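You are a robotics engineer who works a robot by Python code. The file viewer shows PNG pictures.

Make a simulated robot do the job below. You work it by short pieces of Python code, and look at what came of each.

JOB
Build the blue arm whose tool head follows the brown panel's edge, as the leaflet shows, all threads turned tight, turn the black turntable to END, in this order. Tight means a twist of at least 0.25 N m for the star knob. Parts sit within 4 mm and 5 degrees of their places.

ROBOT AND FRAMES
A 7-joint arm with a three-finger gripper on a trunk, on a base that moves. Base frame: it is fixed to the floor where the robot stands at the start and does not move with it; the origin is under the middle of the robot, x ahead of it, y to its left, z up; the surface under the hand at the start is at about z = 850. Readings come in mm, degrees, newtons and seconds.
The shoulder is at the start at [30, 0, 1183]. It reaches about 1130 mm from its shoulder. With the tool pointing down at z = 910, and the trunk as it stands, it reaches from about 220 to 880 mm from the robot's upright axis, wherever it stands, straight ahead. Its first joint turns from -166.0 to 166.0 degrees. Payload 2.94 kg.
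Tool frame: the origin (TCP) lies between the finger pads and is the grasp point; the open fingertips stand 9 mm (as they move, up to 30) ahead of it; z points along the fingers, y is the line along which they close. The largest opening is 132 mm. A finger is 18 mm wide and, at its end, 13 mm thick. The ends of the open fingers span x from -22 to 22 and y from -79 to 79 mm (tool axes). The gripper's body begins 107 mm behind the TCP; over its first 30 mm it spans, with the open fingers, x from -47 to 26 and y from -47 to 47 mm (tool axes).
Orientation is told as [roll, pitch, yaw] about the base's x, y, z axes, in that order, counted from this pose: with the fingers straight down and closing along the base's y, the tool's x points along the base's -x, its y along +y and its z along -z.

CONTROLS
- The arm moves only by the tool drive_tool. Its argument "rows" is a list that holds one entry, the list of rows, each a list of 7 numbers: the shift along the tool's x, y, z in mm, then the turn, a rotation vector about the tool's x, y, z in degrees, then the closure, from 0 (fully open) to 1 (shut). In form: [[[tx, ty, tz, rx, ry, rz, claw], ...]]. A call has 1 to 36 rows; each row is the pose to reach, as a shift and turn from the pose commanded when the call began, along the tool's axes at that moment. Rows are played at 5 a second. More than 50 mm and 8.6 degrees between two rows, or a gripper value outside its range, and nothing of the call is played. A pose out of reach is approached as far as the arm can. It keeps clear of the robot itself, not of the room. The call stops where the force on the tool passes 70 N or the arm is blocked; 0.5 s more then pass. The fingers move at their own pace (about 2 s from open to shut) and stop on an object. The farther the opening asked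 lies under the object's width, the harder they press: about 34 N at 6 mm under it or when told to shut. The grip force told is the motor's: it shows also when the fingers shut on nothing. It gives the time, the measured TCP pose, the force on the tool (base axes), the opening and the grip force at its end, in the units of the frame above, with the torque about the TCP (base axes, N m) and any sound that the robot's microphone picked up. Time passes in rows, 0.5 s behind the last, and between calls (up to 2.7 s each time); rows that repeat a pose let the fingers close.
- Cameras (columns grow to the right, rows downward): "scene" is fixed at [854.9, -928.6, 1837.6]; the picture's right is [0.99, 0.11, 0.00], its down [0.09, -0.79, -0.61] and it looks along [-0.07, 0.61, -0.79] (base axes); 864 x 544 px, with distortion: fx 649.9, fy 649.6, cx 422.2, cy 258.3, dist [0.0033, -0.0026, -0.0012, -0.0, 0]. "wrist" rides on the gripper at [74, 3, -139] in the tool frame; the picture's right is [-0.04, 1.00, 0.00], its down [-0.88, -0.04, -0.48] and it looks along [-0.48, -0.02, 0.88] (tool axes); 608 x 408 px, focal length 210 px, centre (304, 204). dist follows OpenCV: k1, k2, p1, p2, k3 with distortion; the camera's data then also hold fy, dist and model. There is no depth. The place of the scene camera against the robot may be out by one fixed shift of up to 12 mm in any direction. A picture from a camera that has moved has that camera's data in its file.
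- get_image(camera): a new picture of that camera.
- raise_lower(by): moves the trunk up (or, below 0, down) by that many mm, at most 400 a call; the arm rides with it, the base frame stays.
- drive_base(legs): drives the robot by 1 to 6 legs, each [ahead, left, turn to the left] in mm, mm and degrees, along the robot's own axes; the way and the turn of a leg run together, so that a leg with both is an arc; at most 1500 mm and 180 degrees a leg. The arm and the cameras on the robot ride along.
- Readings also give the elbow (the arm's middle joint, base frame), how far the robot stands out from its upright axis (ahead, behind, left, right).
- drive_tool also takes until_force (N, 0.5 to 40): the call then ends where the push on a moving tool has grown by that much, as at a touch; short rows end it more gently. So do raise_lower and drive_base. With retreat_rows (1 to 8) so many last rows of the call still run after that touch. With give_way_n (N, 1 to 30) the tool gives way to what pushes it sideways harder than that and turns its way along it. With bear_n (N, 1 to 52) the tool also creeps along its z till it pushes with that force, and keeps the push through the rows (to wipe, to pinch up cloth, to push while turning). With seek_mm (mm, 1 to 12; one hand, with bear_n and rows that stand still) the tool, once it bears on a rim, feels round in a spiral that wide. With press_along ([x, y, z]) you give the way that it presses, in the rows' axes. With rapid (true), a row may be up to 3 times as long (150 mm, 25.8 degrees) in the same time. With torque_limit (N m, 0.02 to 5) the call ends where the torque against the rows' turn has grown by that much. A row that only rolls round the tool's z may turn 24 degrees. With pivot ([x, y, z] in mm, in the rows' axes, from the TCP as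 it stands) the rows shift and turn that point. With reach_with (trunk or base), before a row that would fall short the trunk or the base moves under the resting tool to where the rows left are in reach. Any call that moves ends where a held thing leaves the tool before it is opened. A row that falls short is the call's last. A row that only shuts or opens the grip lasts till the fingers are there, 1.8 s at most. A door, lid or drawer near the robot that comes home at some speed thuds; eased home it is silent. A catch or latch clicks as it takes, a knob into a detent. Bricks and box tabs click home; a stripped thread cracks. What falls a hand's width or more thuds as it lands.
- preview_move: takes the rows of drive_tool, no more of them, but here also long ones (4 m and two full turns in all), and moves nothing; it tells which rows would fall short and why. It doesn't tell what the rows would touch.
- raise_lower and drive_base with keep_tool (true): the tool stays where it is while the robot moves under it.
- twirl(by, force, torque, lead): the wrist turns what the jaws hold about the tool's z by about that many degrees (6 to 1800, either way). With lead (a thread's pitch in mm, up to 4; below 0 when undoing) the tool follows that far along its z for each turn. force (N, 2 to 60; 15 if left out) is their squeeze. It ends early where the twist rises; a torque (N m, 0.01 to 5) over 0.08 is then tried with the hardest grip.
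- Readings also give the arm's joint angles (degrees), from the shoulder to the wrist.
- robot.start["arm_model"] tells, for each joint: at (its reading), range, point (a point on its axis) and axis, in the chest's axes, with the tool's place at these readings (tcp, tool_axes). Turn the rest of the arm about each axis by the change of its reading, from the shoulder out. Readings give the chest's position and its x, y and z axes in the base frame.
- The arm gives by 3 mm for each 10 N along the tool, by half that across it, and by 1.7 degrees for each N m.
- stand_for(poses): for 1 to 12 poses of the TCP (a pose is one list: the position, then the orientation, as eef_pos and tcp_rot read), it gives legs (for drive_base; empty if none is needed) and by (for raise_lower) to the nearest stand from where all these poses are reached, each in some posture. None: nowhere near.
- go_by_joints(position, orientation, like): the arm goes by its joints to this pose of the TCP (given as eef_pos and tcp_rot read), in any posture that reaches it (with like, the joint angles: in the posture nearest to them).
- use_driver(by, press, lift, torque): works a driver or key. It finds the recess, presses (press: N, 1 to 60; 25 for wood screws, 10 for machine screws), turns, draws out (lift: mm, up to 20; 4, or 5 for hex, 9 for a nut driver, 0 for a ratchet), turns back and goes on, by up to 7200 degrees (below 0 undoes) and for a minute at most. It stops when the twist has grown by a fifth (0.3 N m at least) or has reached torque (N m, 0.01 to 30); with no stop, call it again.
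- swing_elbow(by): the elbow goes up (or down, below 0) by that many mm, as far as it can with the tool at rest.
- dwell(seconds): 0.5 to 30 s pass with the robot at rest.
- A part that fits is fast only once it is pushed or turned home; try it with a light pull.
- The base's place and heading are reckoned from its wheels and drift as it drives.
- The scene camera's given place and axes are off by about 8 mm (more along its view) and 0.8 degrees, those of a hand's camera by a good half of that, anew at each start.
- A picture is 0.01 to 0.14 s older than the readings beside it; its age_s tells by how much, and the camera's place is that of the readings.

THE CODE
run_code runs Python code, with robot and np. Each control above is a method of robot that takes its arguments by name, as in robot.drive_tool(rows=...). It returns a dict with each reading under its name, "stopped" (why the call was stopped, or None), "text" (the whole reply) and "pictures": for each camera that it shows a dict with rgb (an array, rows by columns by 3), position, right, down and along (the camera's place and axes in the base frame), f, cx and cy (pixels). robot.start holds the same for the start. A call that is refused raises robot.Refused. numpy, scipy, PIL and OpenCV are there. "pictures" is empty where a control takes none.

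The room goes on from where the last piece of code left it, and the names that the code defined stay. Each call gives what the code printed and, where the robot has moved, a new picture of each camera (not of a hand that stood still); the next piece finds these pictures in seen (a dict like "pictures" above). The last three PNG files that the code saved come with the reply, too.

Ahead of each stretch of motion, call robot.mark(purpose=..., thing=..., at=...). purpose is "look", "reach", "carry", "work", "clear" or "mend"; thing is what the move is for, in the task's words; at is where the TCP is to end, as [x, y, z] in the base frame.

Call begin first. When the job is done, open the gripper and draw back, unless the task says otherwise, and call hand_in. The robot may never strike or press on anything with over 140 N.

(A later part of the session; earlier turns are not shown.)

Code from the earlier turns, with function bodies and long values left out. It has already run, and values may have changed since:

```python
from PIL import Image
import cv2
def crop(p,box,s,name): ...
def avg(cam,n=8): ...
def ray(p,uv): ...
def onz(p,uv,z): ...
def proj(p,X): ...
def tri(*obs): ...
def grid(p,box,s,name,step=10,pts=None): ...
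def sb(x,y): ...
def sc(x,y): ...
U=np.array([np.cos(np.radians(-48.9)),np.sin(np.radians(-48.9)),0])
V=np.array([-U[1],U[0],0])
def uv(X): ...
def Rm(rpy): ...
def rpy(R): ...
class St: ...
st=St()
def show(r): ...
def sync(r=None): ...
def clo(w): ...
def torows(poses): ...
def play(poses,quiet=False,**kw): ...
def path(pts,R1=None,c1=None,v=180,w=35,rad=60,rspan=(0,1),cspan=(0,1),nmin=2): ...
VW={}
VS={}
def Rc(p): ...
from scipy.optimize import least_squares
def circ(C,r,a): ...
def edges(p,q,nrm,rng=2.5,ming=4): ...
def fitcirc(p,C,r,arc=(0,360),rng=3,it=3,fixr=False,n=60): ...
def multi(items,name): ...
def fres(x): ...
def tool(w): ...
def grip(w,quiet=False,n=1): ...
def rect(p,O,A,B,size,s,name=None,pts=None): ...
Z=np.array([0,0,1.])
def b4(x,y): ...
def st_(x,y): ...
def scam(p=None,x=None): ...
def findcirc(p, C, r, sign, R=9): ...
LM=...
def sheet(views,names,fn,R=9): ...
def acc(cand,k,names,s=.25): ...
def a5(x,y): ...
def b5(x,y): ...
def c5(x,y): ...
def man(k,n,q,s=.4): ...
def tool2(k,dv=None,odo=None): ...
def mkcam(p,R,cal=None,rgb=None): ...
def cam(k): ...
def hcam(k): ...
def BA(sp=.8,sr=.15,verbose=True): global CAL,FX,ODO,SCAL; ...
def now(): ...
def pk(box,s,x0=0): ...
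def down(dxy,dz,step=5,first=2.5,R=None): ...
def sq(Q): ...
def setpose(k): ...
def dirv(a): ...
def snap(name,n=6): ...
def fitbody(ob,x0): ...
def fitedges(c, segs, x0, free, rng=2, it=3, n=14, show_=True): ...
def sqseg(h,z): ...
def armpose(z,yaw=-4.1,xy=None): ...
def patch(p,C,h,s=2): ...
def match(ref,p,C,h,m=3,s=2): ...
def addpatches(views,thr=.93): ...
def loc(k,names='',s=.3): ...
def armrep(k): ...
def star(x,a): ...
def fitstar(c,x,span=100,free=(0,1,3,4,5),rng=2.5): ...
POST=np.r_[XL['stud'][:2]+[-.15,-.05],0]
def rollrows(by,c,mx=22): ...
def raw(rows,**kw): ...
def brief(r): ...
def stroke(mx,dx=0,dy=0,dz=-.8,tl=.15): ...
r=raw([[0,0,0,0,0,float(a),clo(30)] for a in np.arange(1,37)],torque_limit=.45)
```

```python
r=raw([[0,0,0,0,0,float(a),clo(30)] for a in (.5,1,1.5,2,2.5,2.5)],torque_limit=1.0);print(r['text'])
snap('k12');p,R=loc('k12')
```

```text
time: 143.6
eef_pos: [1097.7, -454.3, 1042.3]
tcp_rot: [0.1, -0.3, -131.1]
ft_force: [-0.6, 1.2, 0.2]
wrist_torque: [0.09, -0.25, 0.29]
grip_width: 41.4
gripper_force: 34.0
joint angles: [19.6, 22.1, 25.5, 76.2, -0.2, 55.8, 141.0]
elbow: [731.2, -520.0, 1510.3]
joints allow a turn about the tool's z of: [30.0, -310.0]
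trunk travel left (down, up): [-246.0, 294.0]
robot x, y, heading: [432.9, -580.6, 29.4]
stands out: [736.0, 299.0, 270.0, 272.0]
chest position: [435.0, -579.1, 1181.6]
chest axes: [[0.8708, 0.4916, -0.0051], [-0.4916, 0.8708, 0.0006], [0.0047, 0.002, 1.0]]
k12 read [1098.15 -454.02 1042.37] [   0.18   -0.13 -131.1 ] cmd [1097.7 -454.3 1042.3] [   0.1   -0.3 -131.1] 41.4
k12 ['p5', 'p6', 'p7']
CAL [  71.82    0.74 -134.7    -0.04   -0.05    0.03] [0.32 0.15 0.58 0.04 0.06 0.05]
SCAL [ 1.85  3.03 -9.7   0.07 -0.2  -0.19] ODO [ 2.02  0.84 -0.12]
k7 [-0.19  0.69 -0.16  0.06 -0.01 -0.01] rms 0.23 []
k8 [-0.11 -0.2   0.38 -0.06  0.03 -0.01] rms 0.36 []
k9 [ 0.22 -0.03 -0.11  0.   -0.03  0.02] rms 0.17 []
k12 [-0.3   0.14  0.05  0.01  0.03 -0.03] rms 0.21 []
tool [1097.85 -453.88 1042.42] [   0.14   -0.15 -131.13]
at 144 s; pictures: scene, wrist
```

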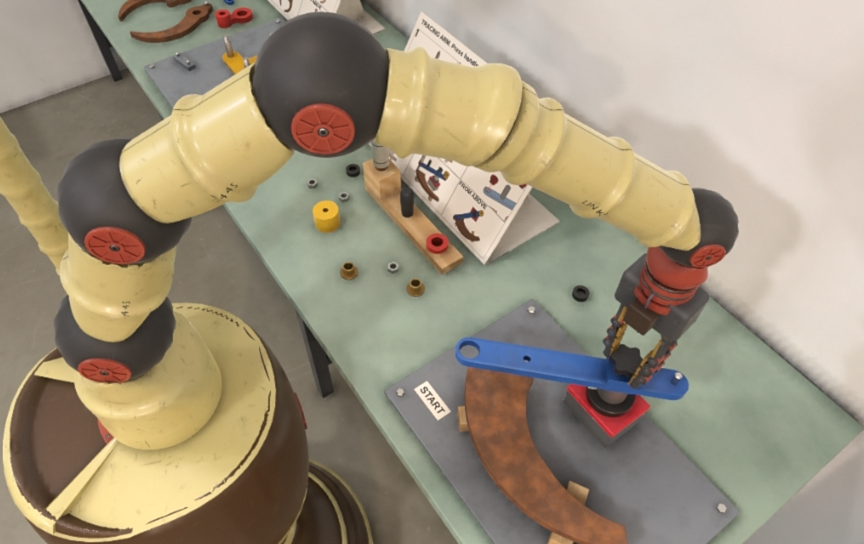

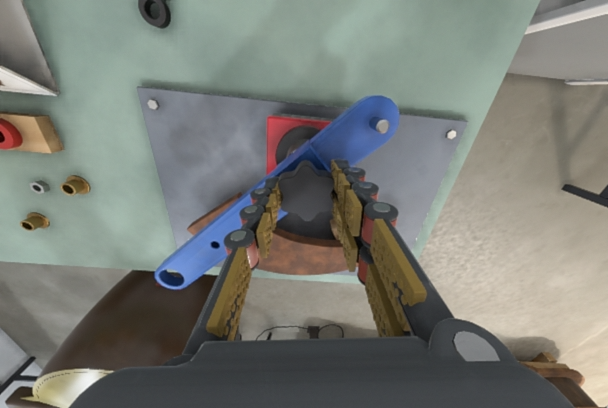

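```python
r=raw([[0,0,0,0,0,float(a),clo(30)] for a in (.6,1.3,2,2.7,3.4,4,4)],torque_limit=.6);print(r['text'])
snap('k13');p,R=loc('k13')
for k in('k12','k13'): x=fitstar(hcam(k),[0,0,12,0,21.08,2.7],free=(0,1,3))
for k in('a13','k10','k11','k12','k13'): print(k,fitcirc(scam(k),POST-220*dirv(-4.3)+986.5*Z,15.2,rng=1.5)[:3])
```

```text
time: 145.9
eef_pos: [1097.7, -454.3, 1042.3]
tcp_rot: [0.2, -0.1, -134.7]
ft_force: [2.8, 1.0, -0.7]
wrist_torque: [0.13, -0.23, 0.41]
grip_width: 41.4
gripper_force: 34.3
joint angles: [19.6, 22.0, 25.5, 76.3, -0.2, 55.9, 144.7]
elbow: [727.6, -521.8, 1510.8]
joints allow a turn about the tool's z of: [20.0, -310.0]
trunk travel left (down, up): [-246.0, 294.0]
robot x, y, heading: [432.9, -580.5, 29.4]
stands out: [737.0, 299.0, 270.0, 273.0]
chest position: [436.8, -577.9, 1181.6]
chest axes: [[0.8708, 0.4916, -0.0057], [-0.4917, 0.8708, 0.0008], [0.0054, 0.0021, 1.0]]
k13 read [1098.6  -453.72 1042.84] [   0.17   -0.12 -134.76] cmd [1097.7 -454.3 1042.3] [   0.2   -0.1 -134.7] 41.4
k13 ['p4', 'p5', 'p6']
CAL [  71.81    0.74 -134.67   -0.04   -0.05    0.03] [0.32 0.15 0.58 0.04 0.06 0.05]
SCAL [ 1.86  2.98 -9.7   0.07 -0.2  -0.19] ODO [ 1.99  0.84 -0.12]
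k8 [-0.09 -0.2   0.37 -0.06  0.03 -0.01] rms 0.36 []
k9 [ 0.25 -0.03 -0.12  0.01 -0.03  0.02] rms 0.16 []
k12 [-0.27  0.14  0.03  0.01  0.03 -0.03] rms 0.21 []
k13 [-0.36  0.09  0.13 -0.01  0.03 -0.05] rms 0.24 []
tool [1098.24 -453.63 1042.97] [   0.16   -0.15 -134.81]
[-0.51  0.06 12.    0.58 21.08  2.7 ] 0.13
[-0.55  0.1  12.    0.22 21.08  2.7 ] 0.14
a13 (array([ 877.99, -438.1 ,  986.5 ]), 15.12, 0.2)
k10 (array([ 878.08, -437.54,  986.5 ]), 15.16, 0.22)
k11 (array([ 878.08, -437.94,  986.5 ]), 15.19, 0.2)
k12 (array([ 877.97, -437.36,  986.5 ]), 15.19, 0.22)
k13 (array([ 878.02, -437.34,  986.5 ]), 15.21, 0.24)
at 146 s; pictures: scene, wrist
```

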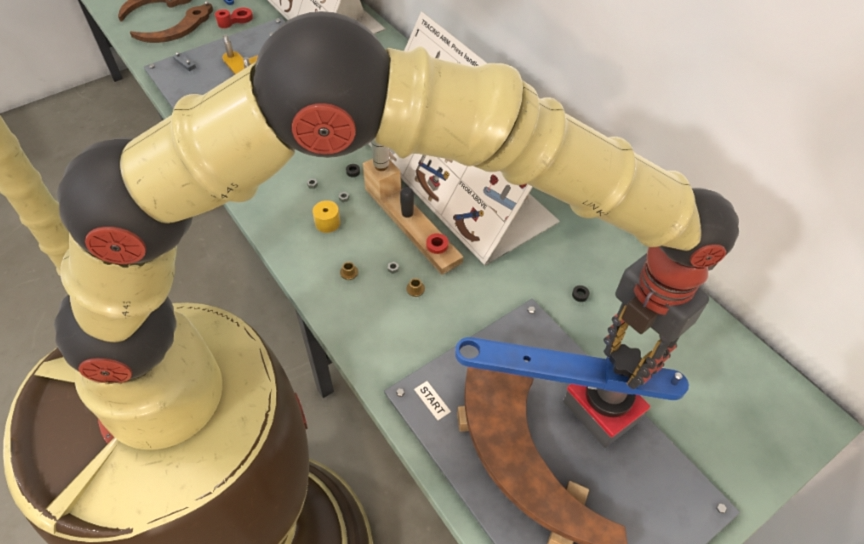

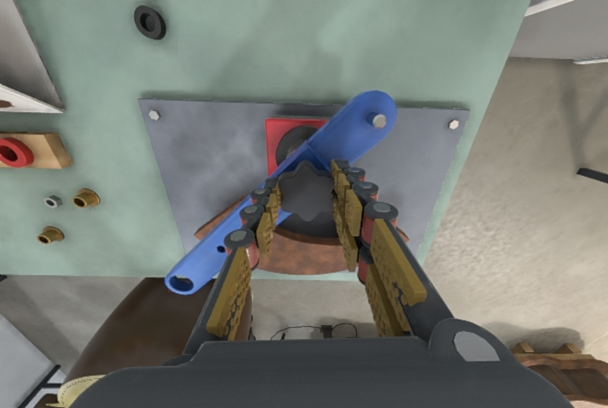

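```python
def silh(c,C,r,z0,z1):
    d=np.r_[C[:2]-c['position'][:2],0];L=np.linalg.norm(d);d/=L;n=np.array([-d[1],d[0],0]);s=r/L
    return [[np.r_[C[:2],z]+r*(sg*n*np.sqrt(1-s*s)-d*s) for z in(z0,z1)] for sg in(1,-1)]
def fitcyl(cs,C,r,z0,z1,rng=3,fixr=False):
    x=np.r_[C[:2],r].astype(float)
    for it in range(3):
        E=[]
        for c in cs:
            for A,B in silh(c,x,x[2],z0,z1):
                q=proj(c,A+np.linspace(0,1,16)[:,None]*(B-A));t=q[-1]-q[0];t/=np.linalg.norm(t)
                q=q[(q[:,0]>3)&(q[:,1]>3)&(q[:,0]<c['rgb'].shape[1]-4)&(q[:,1]<c['rgb'].shape[0]-4)]
                E.append(edges(c,q,[np.array([t[1],-t[0]])]*len(q),rng if it==0 else 1.5,2)[0])
        def f(y):
            o=[];i=0
            for c in cs:
                for A,B in silh(c,y,r if fixr else y[2],z0,z1):
                    a,b=proj(c,np.array([A,B]));t=(b-a)/np.linalg.norm(b-a)
                    if len(E[i]): o.append((E[i]-a)@[t[1],-t[0]])
                    i+=1
            return np.concatenate(o+[(y-x)*.02])
        s=least_squares(f,x,loss='soft_l1',f_scale=.25);x=s.x
    print('cyl',x,'res %.2f'%np.median(abs(s.fun)),[len(e) for e in E]);return x
HN=fitcyl([cam('a4'),cam('a7'),cam('s4'),cam('s1'),scam()],543*U+508*V,11,878,915)
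HD=fitcyl([cam('s0'),cam('s1'),cam('a4'),scam()],453*U+508*V,15,940,990)
print(uv(np.r_[HN[:2],0]),uv(np.r_[HD[:2],0]))
def side(c,C,z0,z1,hw,s):
    d=np.r_[C[:2]-c['position'][:2],0];d/=np.linalg.norm(d);n=np.array([d[1],-d[0],0])
    im=rect(c,np.r_[C[:2],z1]-hw*n,n,-Z,(2*hw,z1-z0),s)
    for z in range(int(np.ceil(z0/10))*10,int(z1),10): y=int((z1-z)*s);cv2.line(im,(0,y),(8,y),(255,0,255));cv2.putText(im,str(z),(9,y+4),0,.35,(255,0,255));cv2.circle(im,(int(hw*s),y),1,(0,255,0))
    return im
Image.fromarray(np.hstack([side(c,C,840,1040,32,5) for c,C in[(scam(),HN),(cam('a4'),HN),(cam('s1'),HN),(scam(),HD),(cam('s3'),HD)]])).save('a.png')
multi([(VW['a4'],(480,160,600,290),6),(VW['a7'],(490,195,608,325),6)],'b.png')
grid(VW['s3'],(270,190,480,350),6,'c.png')
```

```text
cyl [740.39 -75.17  12.71] res 0.25 [16, 16, 16, 16, 16, 16, 16, 15, 16, 16]
cyl [681.64  -7.36  15.98] res 0.24 [16, 16, 10, 9, 0, 4, 16, 13]
[543.36 508.52   0.  ] [453.63 508.82   0.  ]
at 146 s; pictures: a.png, b.png, c.png
```

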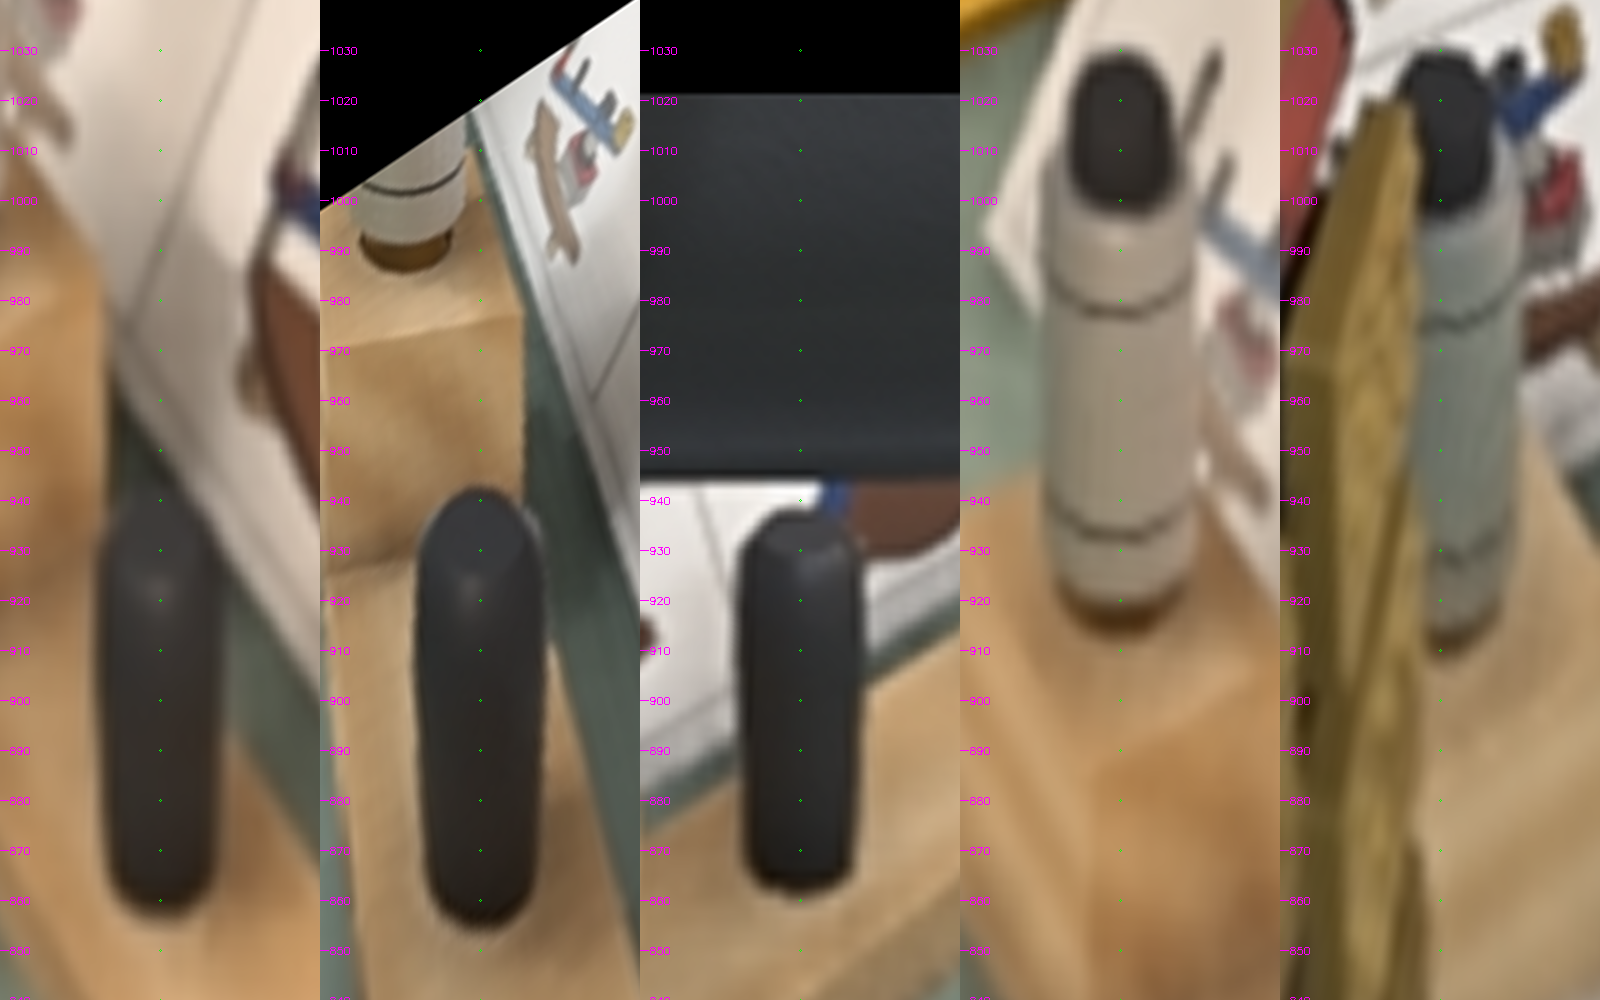

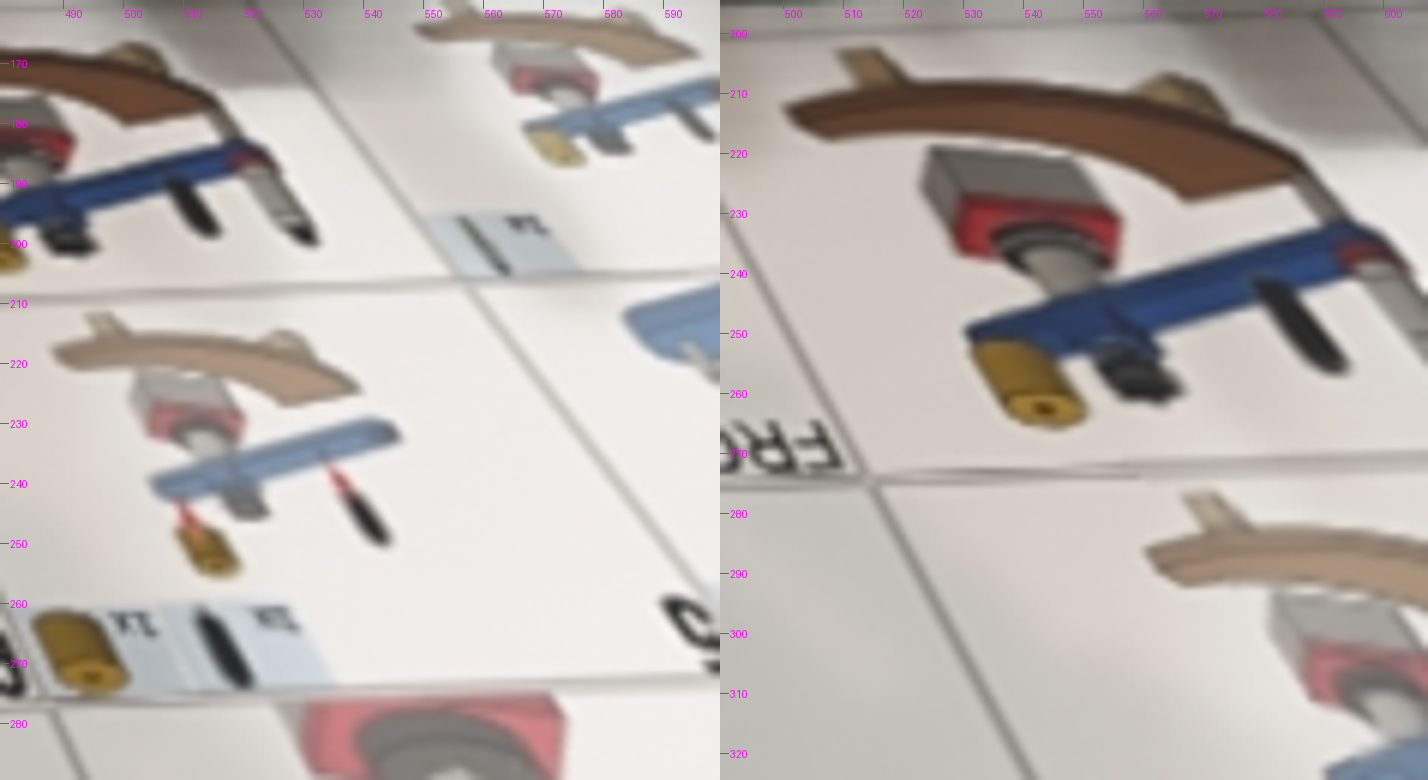

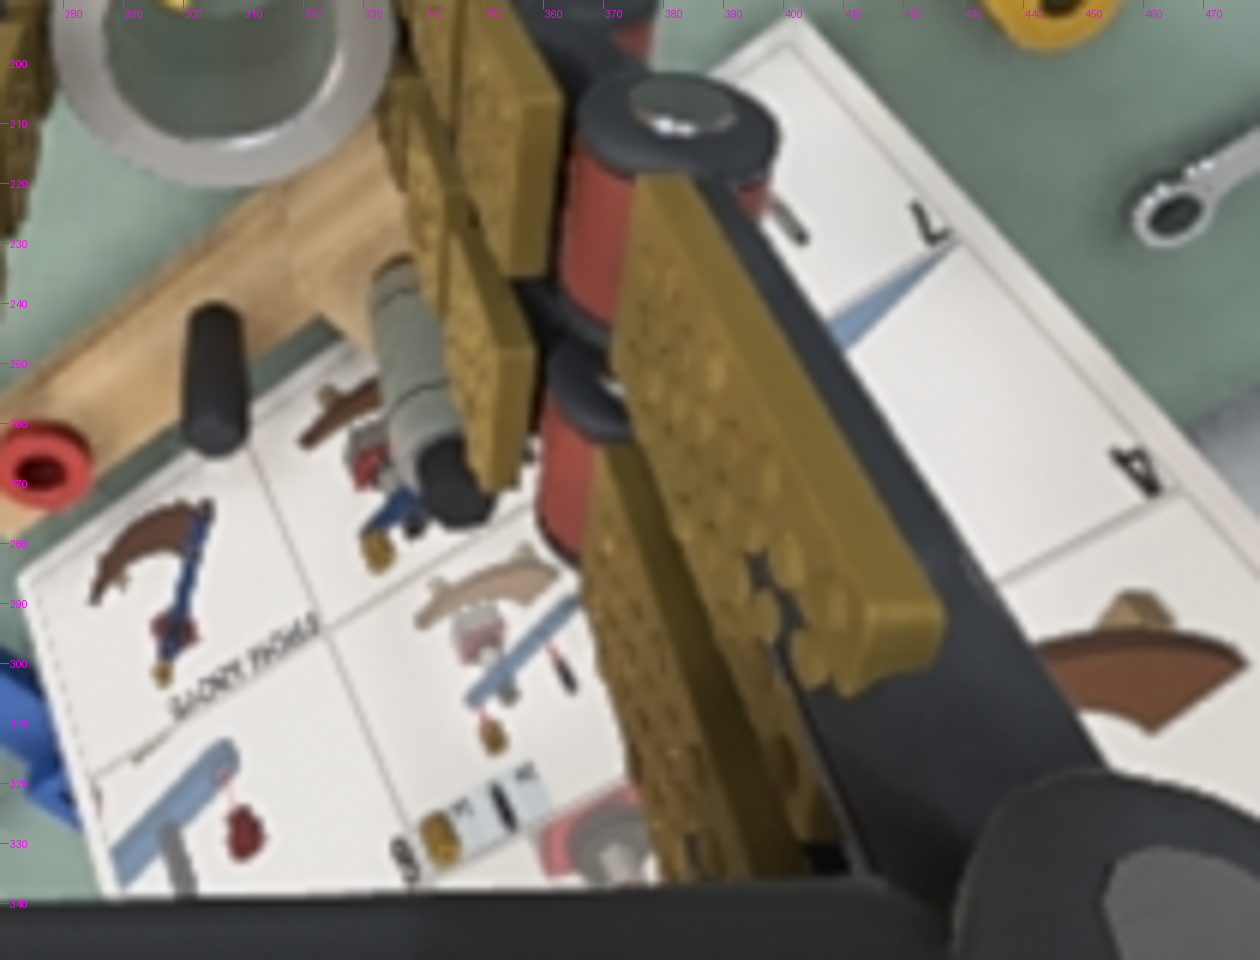

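```python
robot.mark(purpose='clear',thing='star knob',at=[1097,-454,1110])
r=raw([[0,0,0,0,0,0,clo(58)]]);brief(r)
st.p=tool2('k13')[0]
HN3=np.r_[HN[:2],0]
robot.mark(purpose='reach',thing='handle',at=list(HN3+923*Z))
ps=path([np.r_[st.p[:2],1135],HN3+1100*Z+10*U,HN3+975*Z],Rm([0,0,41]),clo(46),v=200,w=41,rad=60,rspan=(.06,.88),cspan=(.3,.7));print(len(ps),rpy(ps[len(ps)//2][1]))
print(robot.preview_move(rows=[torows(ps)])['text'])
play(ps)
snap('h1')
cand=sheet(['h1'],list(LM),'b.png',4)
grid(VW['h1'],(240,110,380,240),8,'a.png',10)
```

```text
147.2 None [1097.5, -454.0, 1042.7] [0.1, -0.2, -135.8] [-0.1, 0.4, 0.0] [0.0, -0.03, 0.01] 57.9 145.8 []
33 [ -0.05  -0.13 -36.85]
every row is in reach
{'stopped': None, 'time': 154.9, 'eef_pos': [738.7, -75.8, 972.9], 'tcp_rot': [-0.3, -0.3, 41.1], 'ft_force': [0.6, -0.4, 0.2], 'wrist_torque': [-0.01, 0.02, 0.0], 'grip_width': 44.6, 'gripper_force': 0.0, 'joint angles': [-30.7, 14.1, 33.5, 89.7, -0.4, 42.3, 19.4]}
  > joints allow a turn about the tool's z of: [150.0, -190.0]
h1 read [739.16 -75.45 972.42] [-0.31 -0.24 41.07] cmd [740.39 -75.17 975.  ] [ 0.  0. 41.] 44.6
at 155 s; pictures: scene, wrist, b.png, a.png
```

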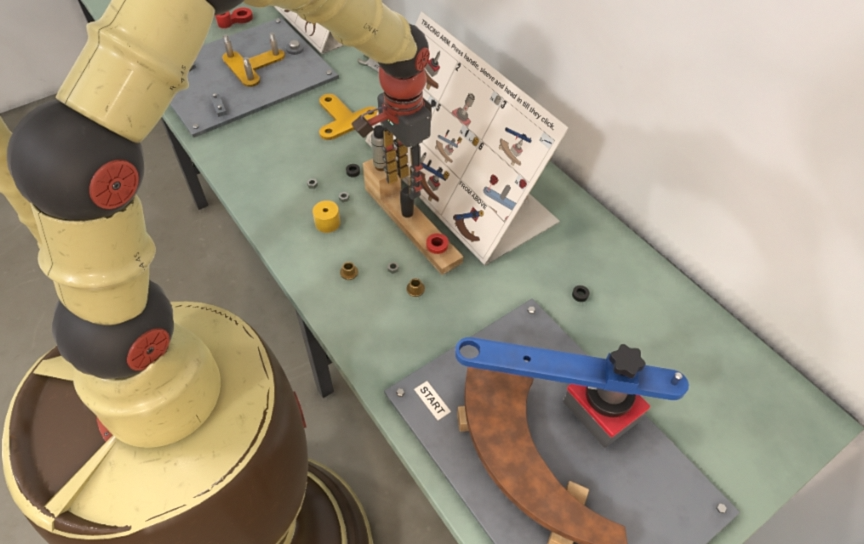

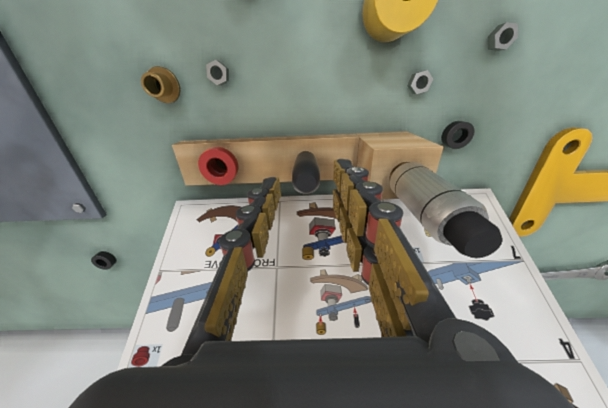

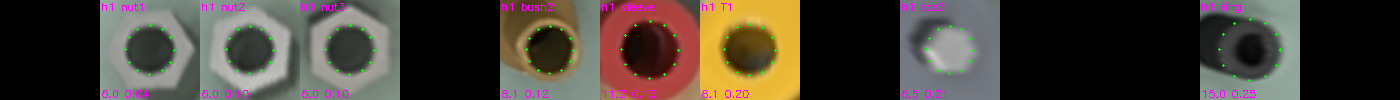

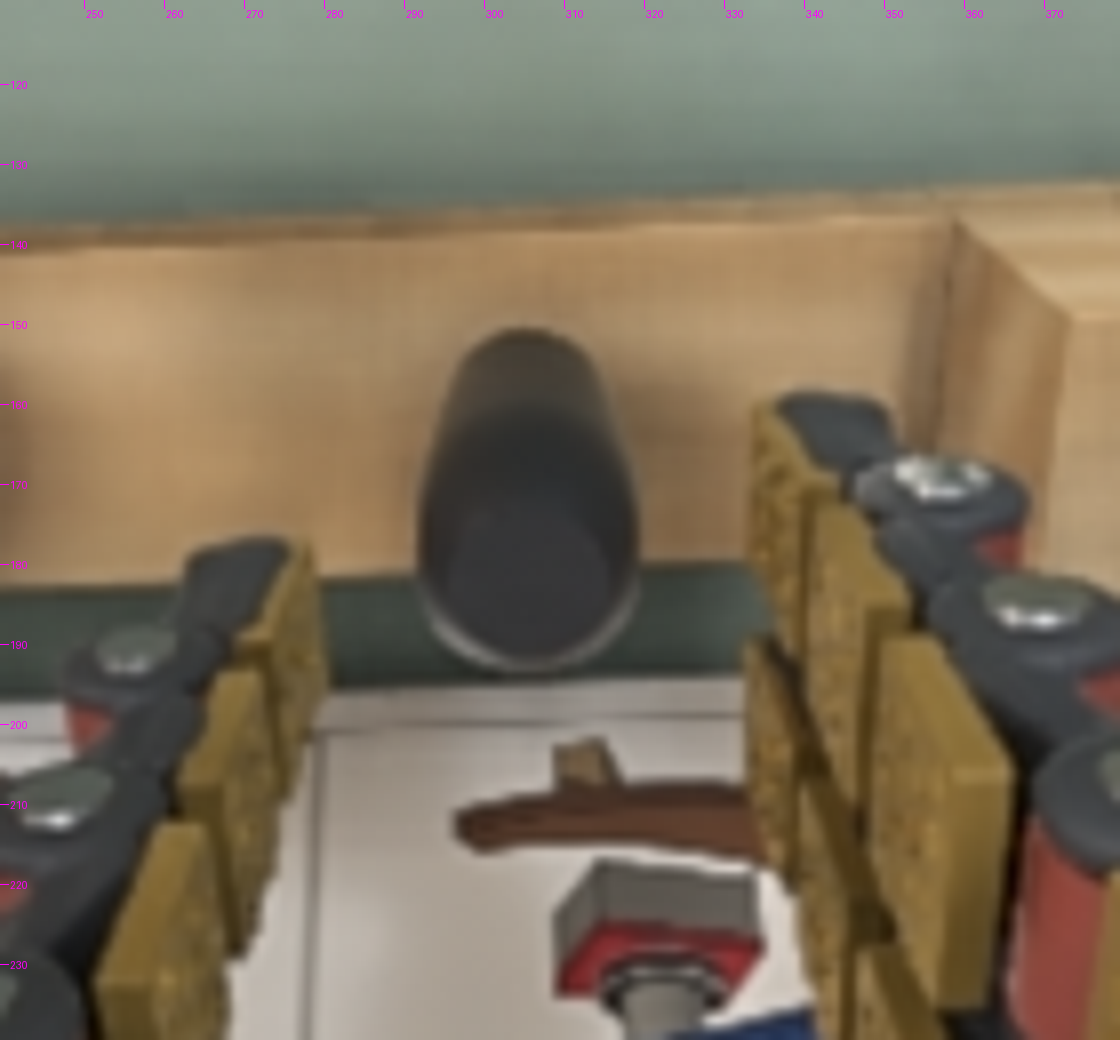

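```python
acc(cand,'h1','nut1 nut2 nut3 bush2 sleeve T1');p,R=loc('h1')
HN=fitcyl([cam('a4'),cam('a7'),cam('s4'),cam('h1'),scam()],HN,12.7,880,915);HN3=np.r_[HN[:2],0]
print(fitcirc(cam('h1'),HN3+869*Z,11,arc=(160,280),rng=2)[:3])
setpose('h1')
ps=path([HN3+950*Z,HN3+923*Z],Rm([0,0,41]),clo(40),v=80)
play(ps)
snap('h2',4);p,R=loc('h2','nut2 nut3 bush2 sleeve');print(R.T@(HN3+900*Z-p))
```

```text
h1 ['nut1', 'nut2', 'nut3', 'bush2', 'sleeve', 'T1']
CAL [  71.8     0.73 -134.67   -0.04   -0.05    0.03] [0.32 0.14 0.58 0.04 0.06 0.05]
SCAL [ 1.83  2.97 -9.73  0.07 -0.2  -0.19] ODO [ 1.96  0.94 -0.13]
k9 [ 0.25 -0.02 -0.12  0.01 -0.03  0.02] rms 0.16 []
k12 [-0.27  0.14  0.03  0.01  0.03 -0.03] rms 0.21 []
k13 [-0.36  0.1   0.13 -0.01  0.03 -0.05] rms 0.24 []
h1 [ 0.    0.03  0.23  0.    0.03 -0.  ] rms 0.19 []
tool [739.16 -75.42 972.65] [-0.29 -0.21 41.07]
cyl [740.44 -75.31  12.75] res 0.25 [16, 16, 16, 16, 16, 16, 16, 16, 16, 16]
(array([740.35, -75.29, 869.  ]), 11.5, 0.02)
{'stopped': None, 'time': 156.1, 'eef_pos': [741.4, -77.3, 921.8], 'tcp_rot': [-0.1, 0.0, 41.1], 'ft_force': [0.5, 0.5, 0.0], 'wrist_torque': [0.03, -0.01, 0.0], 'grip_width': 40.9, 'gripper_force': 0.0, 'joint angles': [-30.4, 17.8, 35.7, 88.7, -0.1, 37.5, 18.9]}
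  > joints allow a turn about the tool's z of: [150.0, -190.0]
h2 read [740.73 -76.22 922.68] [-0.1  -0.02 41.04] cmd [740.44 -75.31 923.  ] [ 0.  0. 41.] 40.9
h2 ['nut2', 'nut3', 'bush2', 'sleeve']
CAL [  71.82    0.73 -134.68   -0.04   -0.05    0.03] [0.32 0.14 0.58 0.04 0.06 0.05]
SCAL [ 1.83  2.95 -9.76  0.07 -0.2  -0.2 ] ODO [ 1.99  1.02 -0.13]
k12 [-0.28  0.15  0.03  0.02  0.03 -0.03] rms 0.21 []
k13 [-0.36  0.1   0.13 -0.01  0.03 -0.05] rms 0.24 []
h1 [ 0.03  0.05  0.28  0.    0.03 -0.  ] rms 0.17 []
h2 [-0.22 -0.18 -0.43  0.   -0.    0.01] rms 0.09 []
tool [740.51 -76.4  922.25] [-0.1  -0.03 41.06]
[-0.65  0.9  22.25]
at 156 s; pictures: scene, wrist, c.png
```

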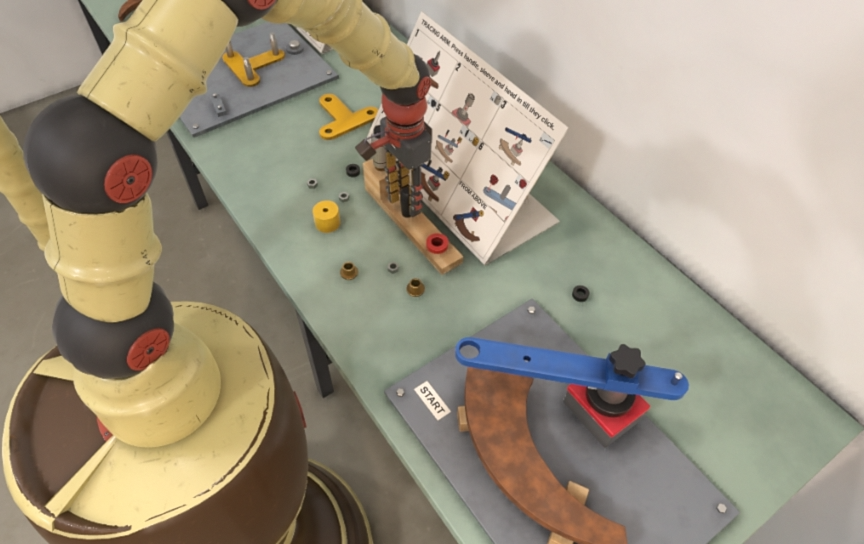

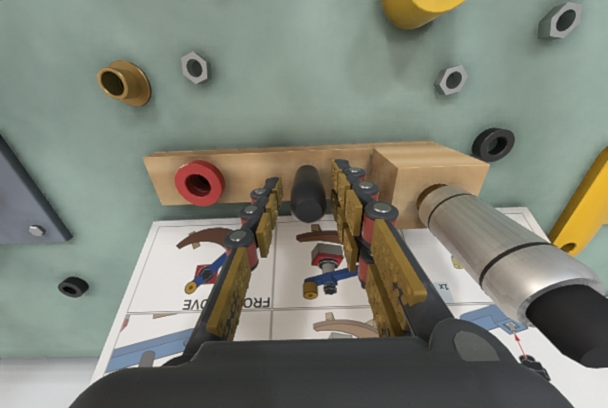

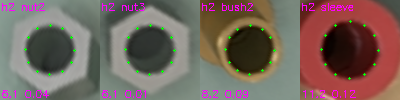

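```python
setpose('h2');T=st.p+st.R@[-.65,.7,0]
play([(T,st.R,clo(34)),(T,st.R,clo(14))])
snap('h3',4)
SM=POST-135*dirv(-4.3)
robot.mark(purpose='carry',thing='handle',at=list(SM+1040*Z))
play(path([st.p+45*Z],v=60))
snap('h4')
p,R=loc('h4','nut2 nut3 bush2 sleeve')
multi([(VW['h3'],(270,150,345,235),7),(VW['h4'],(270,150,345,235),7),(VS['h4'],(380,160,435,230),9)],'a.png')
```

```text
{'stopped': None, 'time': 157.5, 'eef_pos': [739.2, -75.3, 922.6], 'tcp_rot': [-0.2, 0.1, 41.2], 'ft_force': [0.3, -0.4, -0.6], 'wrist_torque': [0.03, 0.02, 0.01], 'grip_width': 25.9, 'gripper_force': 33.9, 'joint angles': [-30.5, 18.0, 35.6, 88.4, -0.2, 37.9, 19.1]}
  > joints allow a turn about the tool's z of: [150.0, -190.0]
h3 read [739.34 -75.1  922.6 ] [-0.16  0.09 41.09] cmd [740.54 -75.44 922.25] [-0.1  -0.03 41.06] 25.9
{'stopped': None, 'time': 159.0, 'eef_pos': [740.3, -75.0, 968.0], 'tcp_rot': [-0.2, 0.1, 41.2], 'ft_force': [-0.1, -0.2, 0.3], 'wrist_torque': [-0.03, 0.01, -0.03], 'grip_width': 25.9, 'gripper_force': 34.1, 'joint angles': [-30.5, 14.9, 33.5, 89.2, -0.2, 42.3, 19.0]}
  > joints allow a turn about the tool's z of: [150.0, -190.0]
h4 read [741.59 -74.28 968.13] [-0.22  0.11 41.04] cmd [740.54 -75.44 967.25] [-0.1  -0.03 41.06] 25.9
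h4 ['nut2', 'nut3', 'bush2', 'sleeve']
CAL [  71.83    0.73 -134.68   -0.04   -0.05    0.03] [0.32 0.14 0.58 0.04 0.06 0.05]
SCAL [ 1.87  2.92 -9.79  0.08 -0.2  -0.2 ] ODO [ 2.    1.1  -0.14]
k13 [-0.37  0.11  0.13 -0.01  0.03 -0.05] rms 0.24 []
h1 [ 0.05  0.06  0.35  0.    0.03 -0.01] rms 0.15 []
h2 [-0.19 -0.17 -0.35  0.01 -0.    0.01] rms 0.09 []
h4 [-0.21 -0.15 -0.57 -0.01  0.    0.01] rms 0.18 []
tool [741.38 -74.43 967.57] [-0.23  0.12 41.05]
at 159 s; pictures: scene, wrist, c.png, a.png
```

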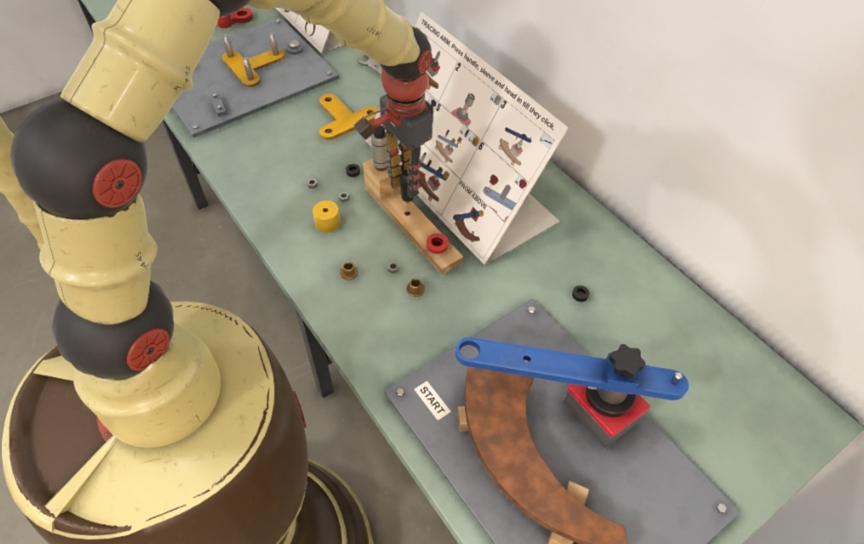

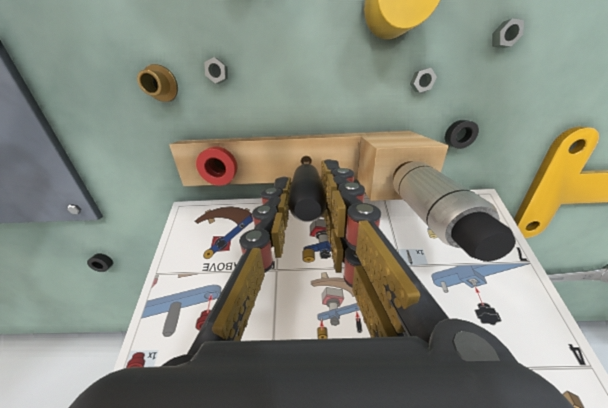

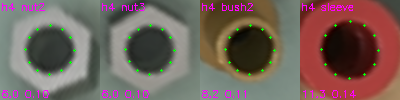

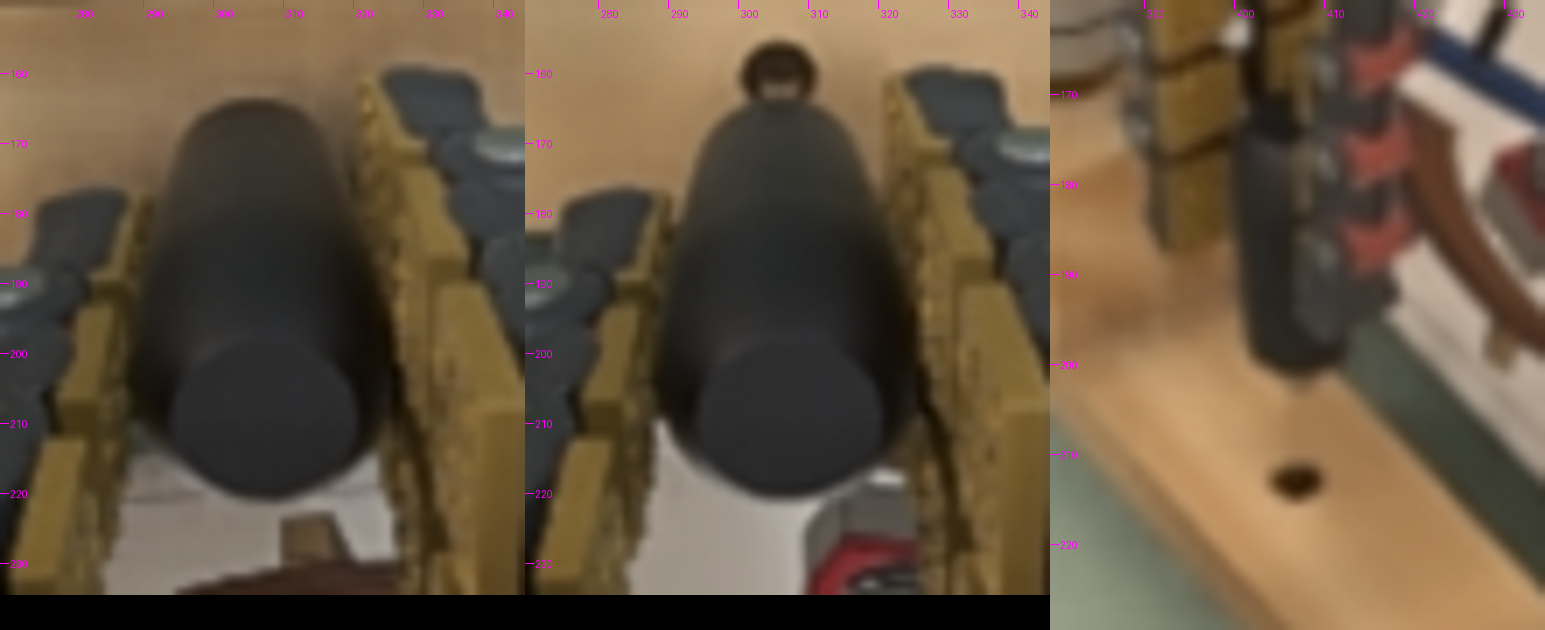

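```python
setpose('h4')
ps=path([np.r_[st.p[:2],1085]+15*U,SM+1135*Z,SM+1093*Z],Rm([0,0,-4.3]),v=200,w=40,rad=60,rspan=(.2,.9))
play(ps)
snap('h5');p,R=loc('h5','scr2')
h=hcam('h5');print(fitcirc(h,[0,0,53.4],11.5,arc=(-60,60),rng=2,fixr=True)[:3],fitcirc(hcam('h3'),[0,0,53.4],11.5,arc=(-60,60),rng=2,fixr=True)[:3],fitcirc(h,[0,0,-11.6],9,rng=2)[:3])
LM['BIG']=(POST-220*dirv(-4.3)+986.5*Z,15.2,0);LM['SM']=(SM+986.5*Z,5.4,0)
cand=sheet(['h5'],list(LM),'b.png',3)
multi([(VW['h5'],(255,30,355,235),6),(VS['h5'],(490,290,580,380),9)],'a.png')
```

```text
{'stopped': None, 'time': 163.6, 'eef_pos': [960.9, -444.4, 1089.5], 'tcp_rot': [0.1, 0.3, -4.5], 'ft_force': [0.4, -0.2, -0.2], 'wrist_torque': [0.0, 0.0, -0.02], 'grip_width': 25.9, 'gripper_force': 33.4, 'joint angles': [16.2, 2.1, 29.0, 95.8, 0.4, 53.2, 17.5]}
  > joints allow a turn about the tool's z of: [150.0, -190.0]
h5 read [ 961.32 -444.28 1090.62] [ 0.16  0.36 -4.56] cmd [ 962.61 -443.67 1093.  ] [-0.   0.  -4.3] 25.9
h5 ['p1', 'p2', 'p3', 'p4', 'p5', 'p6', 'p7', 'p8', 'end', 'start', 'scr2']
CAL [  71.84    0.72 -134.72   -0.04   -0.05    0.03] [0.31 0.14 0.57 0.04 0.06 0.04]
SCAL [ 1.95  2.94 -9.75  0.08 -0.19 -0.19] ODO [ 2.02  1.07 -0.14]
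h1 [ 0.07  0.06  0.35  0.    0.03 -0.01] rms 0.15 []
h2 [-0.18 -0.18 -0.36  0.01 -0.01  0.01] rms 0.09 []
h4 [-0.2  -0.16 -0.57 -0.01  0.    0.01] rms 0.18 []
h5 [-0.48  0.28  0.1   0.03  0.06  0.04] rms 0.29 []
tool [ 960.84 -444.01 1090.72] [ 0.18  0.42 -4.52]
(array([ 0.26,  0.07, 53.4 ]), 11.5, 0.11) (array([ 0.23, -0.03, 53.4 ]), 11.5, 0.11) (array([  0.17,   0.18, -11.6 ]), 9.05, 0.09)
at 164 s; pictures: scene, wrist, c.png, b.png, a.png
```

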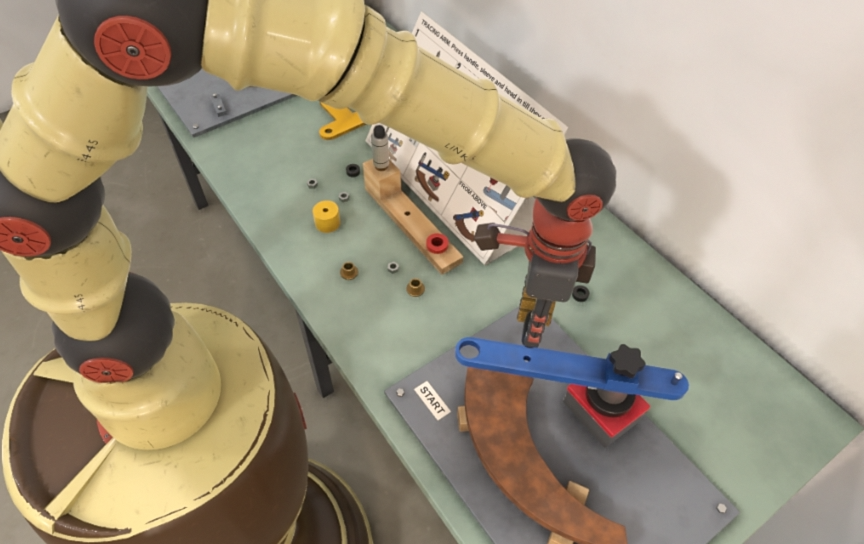

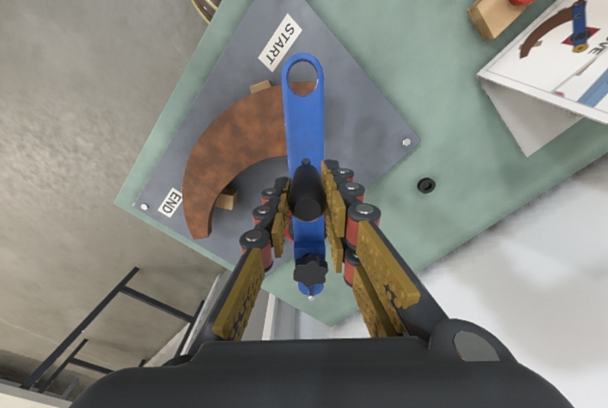

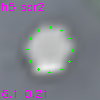

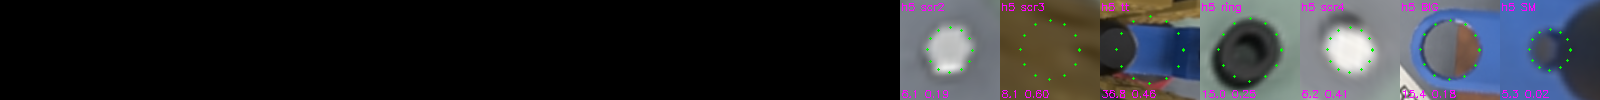

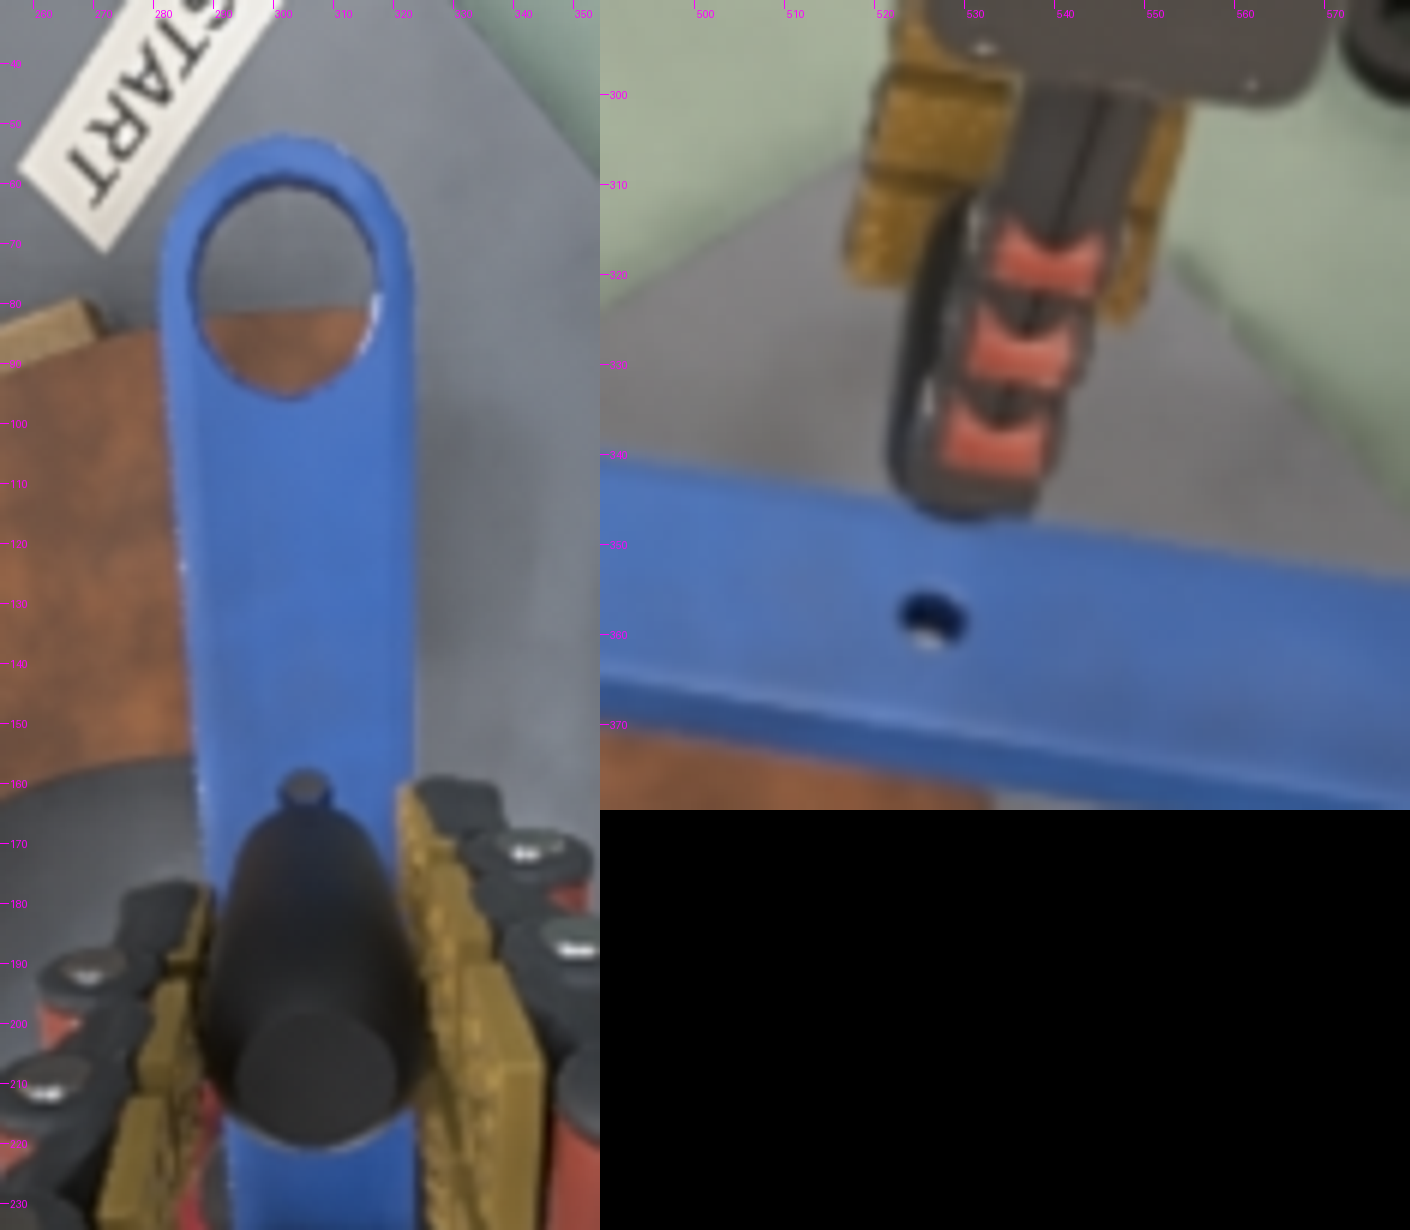

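```python
def armend(k):
    c=cam(k);B=POST-220*dirv(-4.3)
    o=fitcirc(c,B+985.5*Z,22,arc=(90,262),rng=2);i=fitcirc(c,B+970.5*Z,15.2,rng=1.2)
    print('end',o[:3],'hole',i[:3]);return np.r_[(o[0][:2]+i[0][:2])/2,0]
B=armend('h5');print(fitcirc(cam('h5'),SM+986.5*Z,5.3,arc=(80,275),rng=1.5,fixr=True)[:3],fitcirc(scam('h5'),SM+986.5*Z,5.3,rng=1.5)[:3],B+85*dirv(-4.3))
SM=B+85*dirv(-4.3);HH=np.array([.25,.05,66.])
setpose('h5');R1=Rm([0,0,-4.3]);T=SM-R1@HH;T[2]=1056.5
play(path([T+15*Z,T],R1,v=70))
snap('h6');p,R=loc('h6','scr2 scr4',.4);B=armend('h6');print(p+R@HH,B+85*dirv(-4.3))
```

```text
end (array([ 878.32, -437.12,  985.5 ]), 20.83, 0.1) hole (array([ 878.24, -437.46,  970.5 ]), 15.46, 0.2)
(array([ 962.86, -443.89,  986.5 ]), 5.3, 0.15) (array([ 962.74, -443.63,  986.5 ]), 4.53, 0.39) [ 963.04 -443.67    0.  ]
{'stopped': None, 'time': 164.7, 'eef_pos': [964.6, -444.9, 1054.9], 'tcp_rot': [0.4, -0.4, -4.0], 'ft_force': [-0.5, -0.7, 0.4], 'wrist_torque': [-0.01, -0.04, -0.01], 'grip_width': 25.9, 'gripper_force': 34.1, 'joint angles': [16.2, 3.7, 31.1, 96.3, 0.3, 48.2, 17.1]}
  > joints allow a turn about the tool's z of: [150.0, -190.0]
h6 read [ 965.2  -443.82 1055.25] [ 0.37 -0.4  -4.04] cmd [ 963.29 -443.74 1056.5 ] [ 0.   0.  -4.3] 25.9
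h6 ['p1', 'p2', 'p3', 'p4', 'p5', 'p6', 'p7', 'p8', 'end', 'start', 'scr2', 'scr4']
CAL [  71.83    0.73 -134.72   -0.04   -0.05    0.02] [0.31 0.14 0.57 0.04 0.06 0.04]
SCAL [ 2.01  2.98 -9.75  0.08 -0.19 -0.19] ODO [ 2.03  1.07 -0.14]
h2 [-0.17 -0.17 -0.35  0.01 -0.01  0.01] rms 0.09 []
h4 [-0.19 -0.15 -0.57 -0.01  0.    0.01] rms 0.18 []
h5 [-0.45  0.28  0.12  0.03  0.06  0.04] rms 0.30 []
h6 [-0.38 -0.07 -0.33 -0.06  0.01  0.  ] rms 0.22 []
tool [ 964.82 -443.88 1054.92] [ 0.31 -0.39 -4.04]
end (array([ 873.78, -437.17,  985.5 ]), 19.56, 0.26) hole (array([ 878.12, -437.08,  970.5 ]), 15.45, 0.06)
[ 965.05 -443.49  988.92] [ 960.71 -443.49    0.  ]
at 165 s; pictures: scene, wrist, c.png
```

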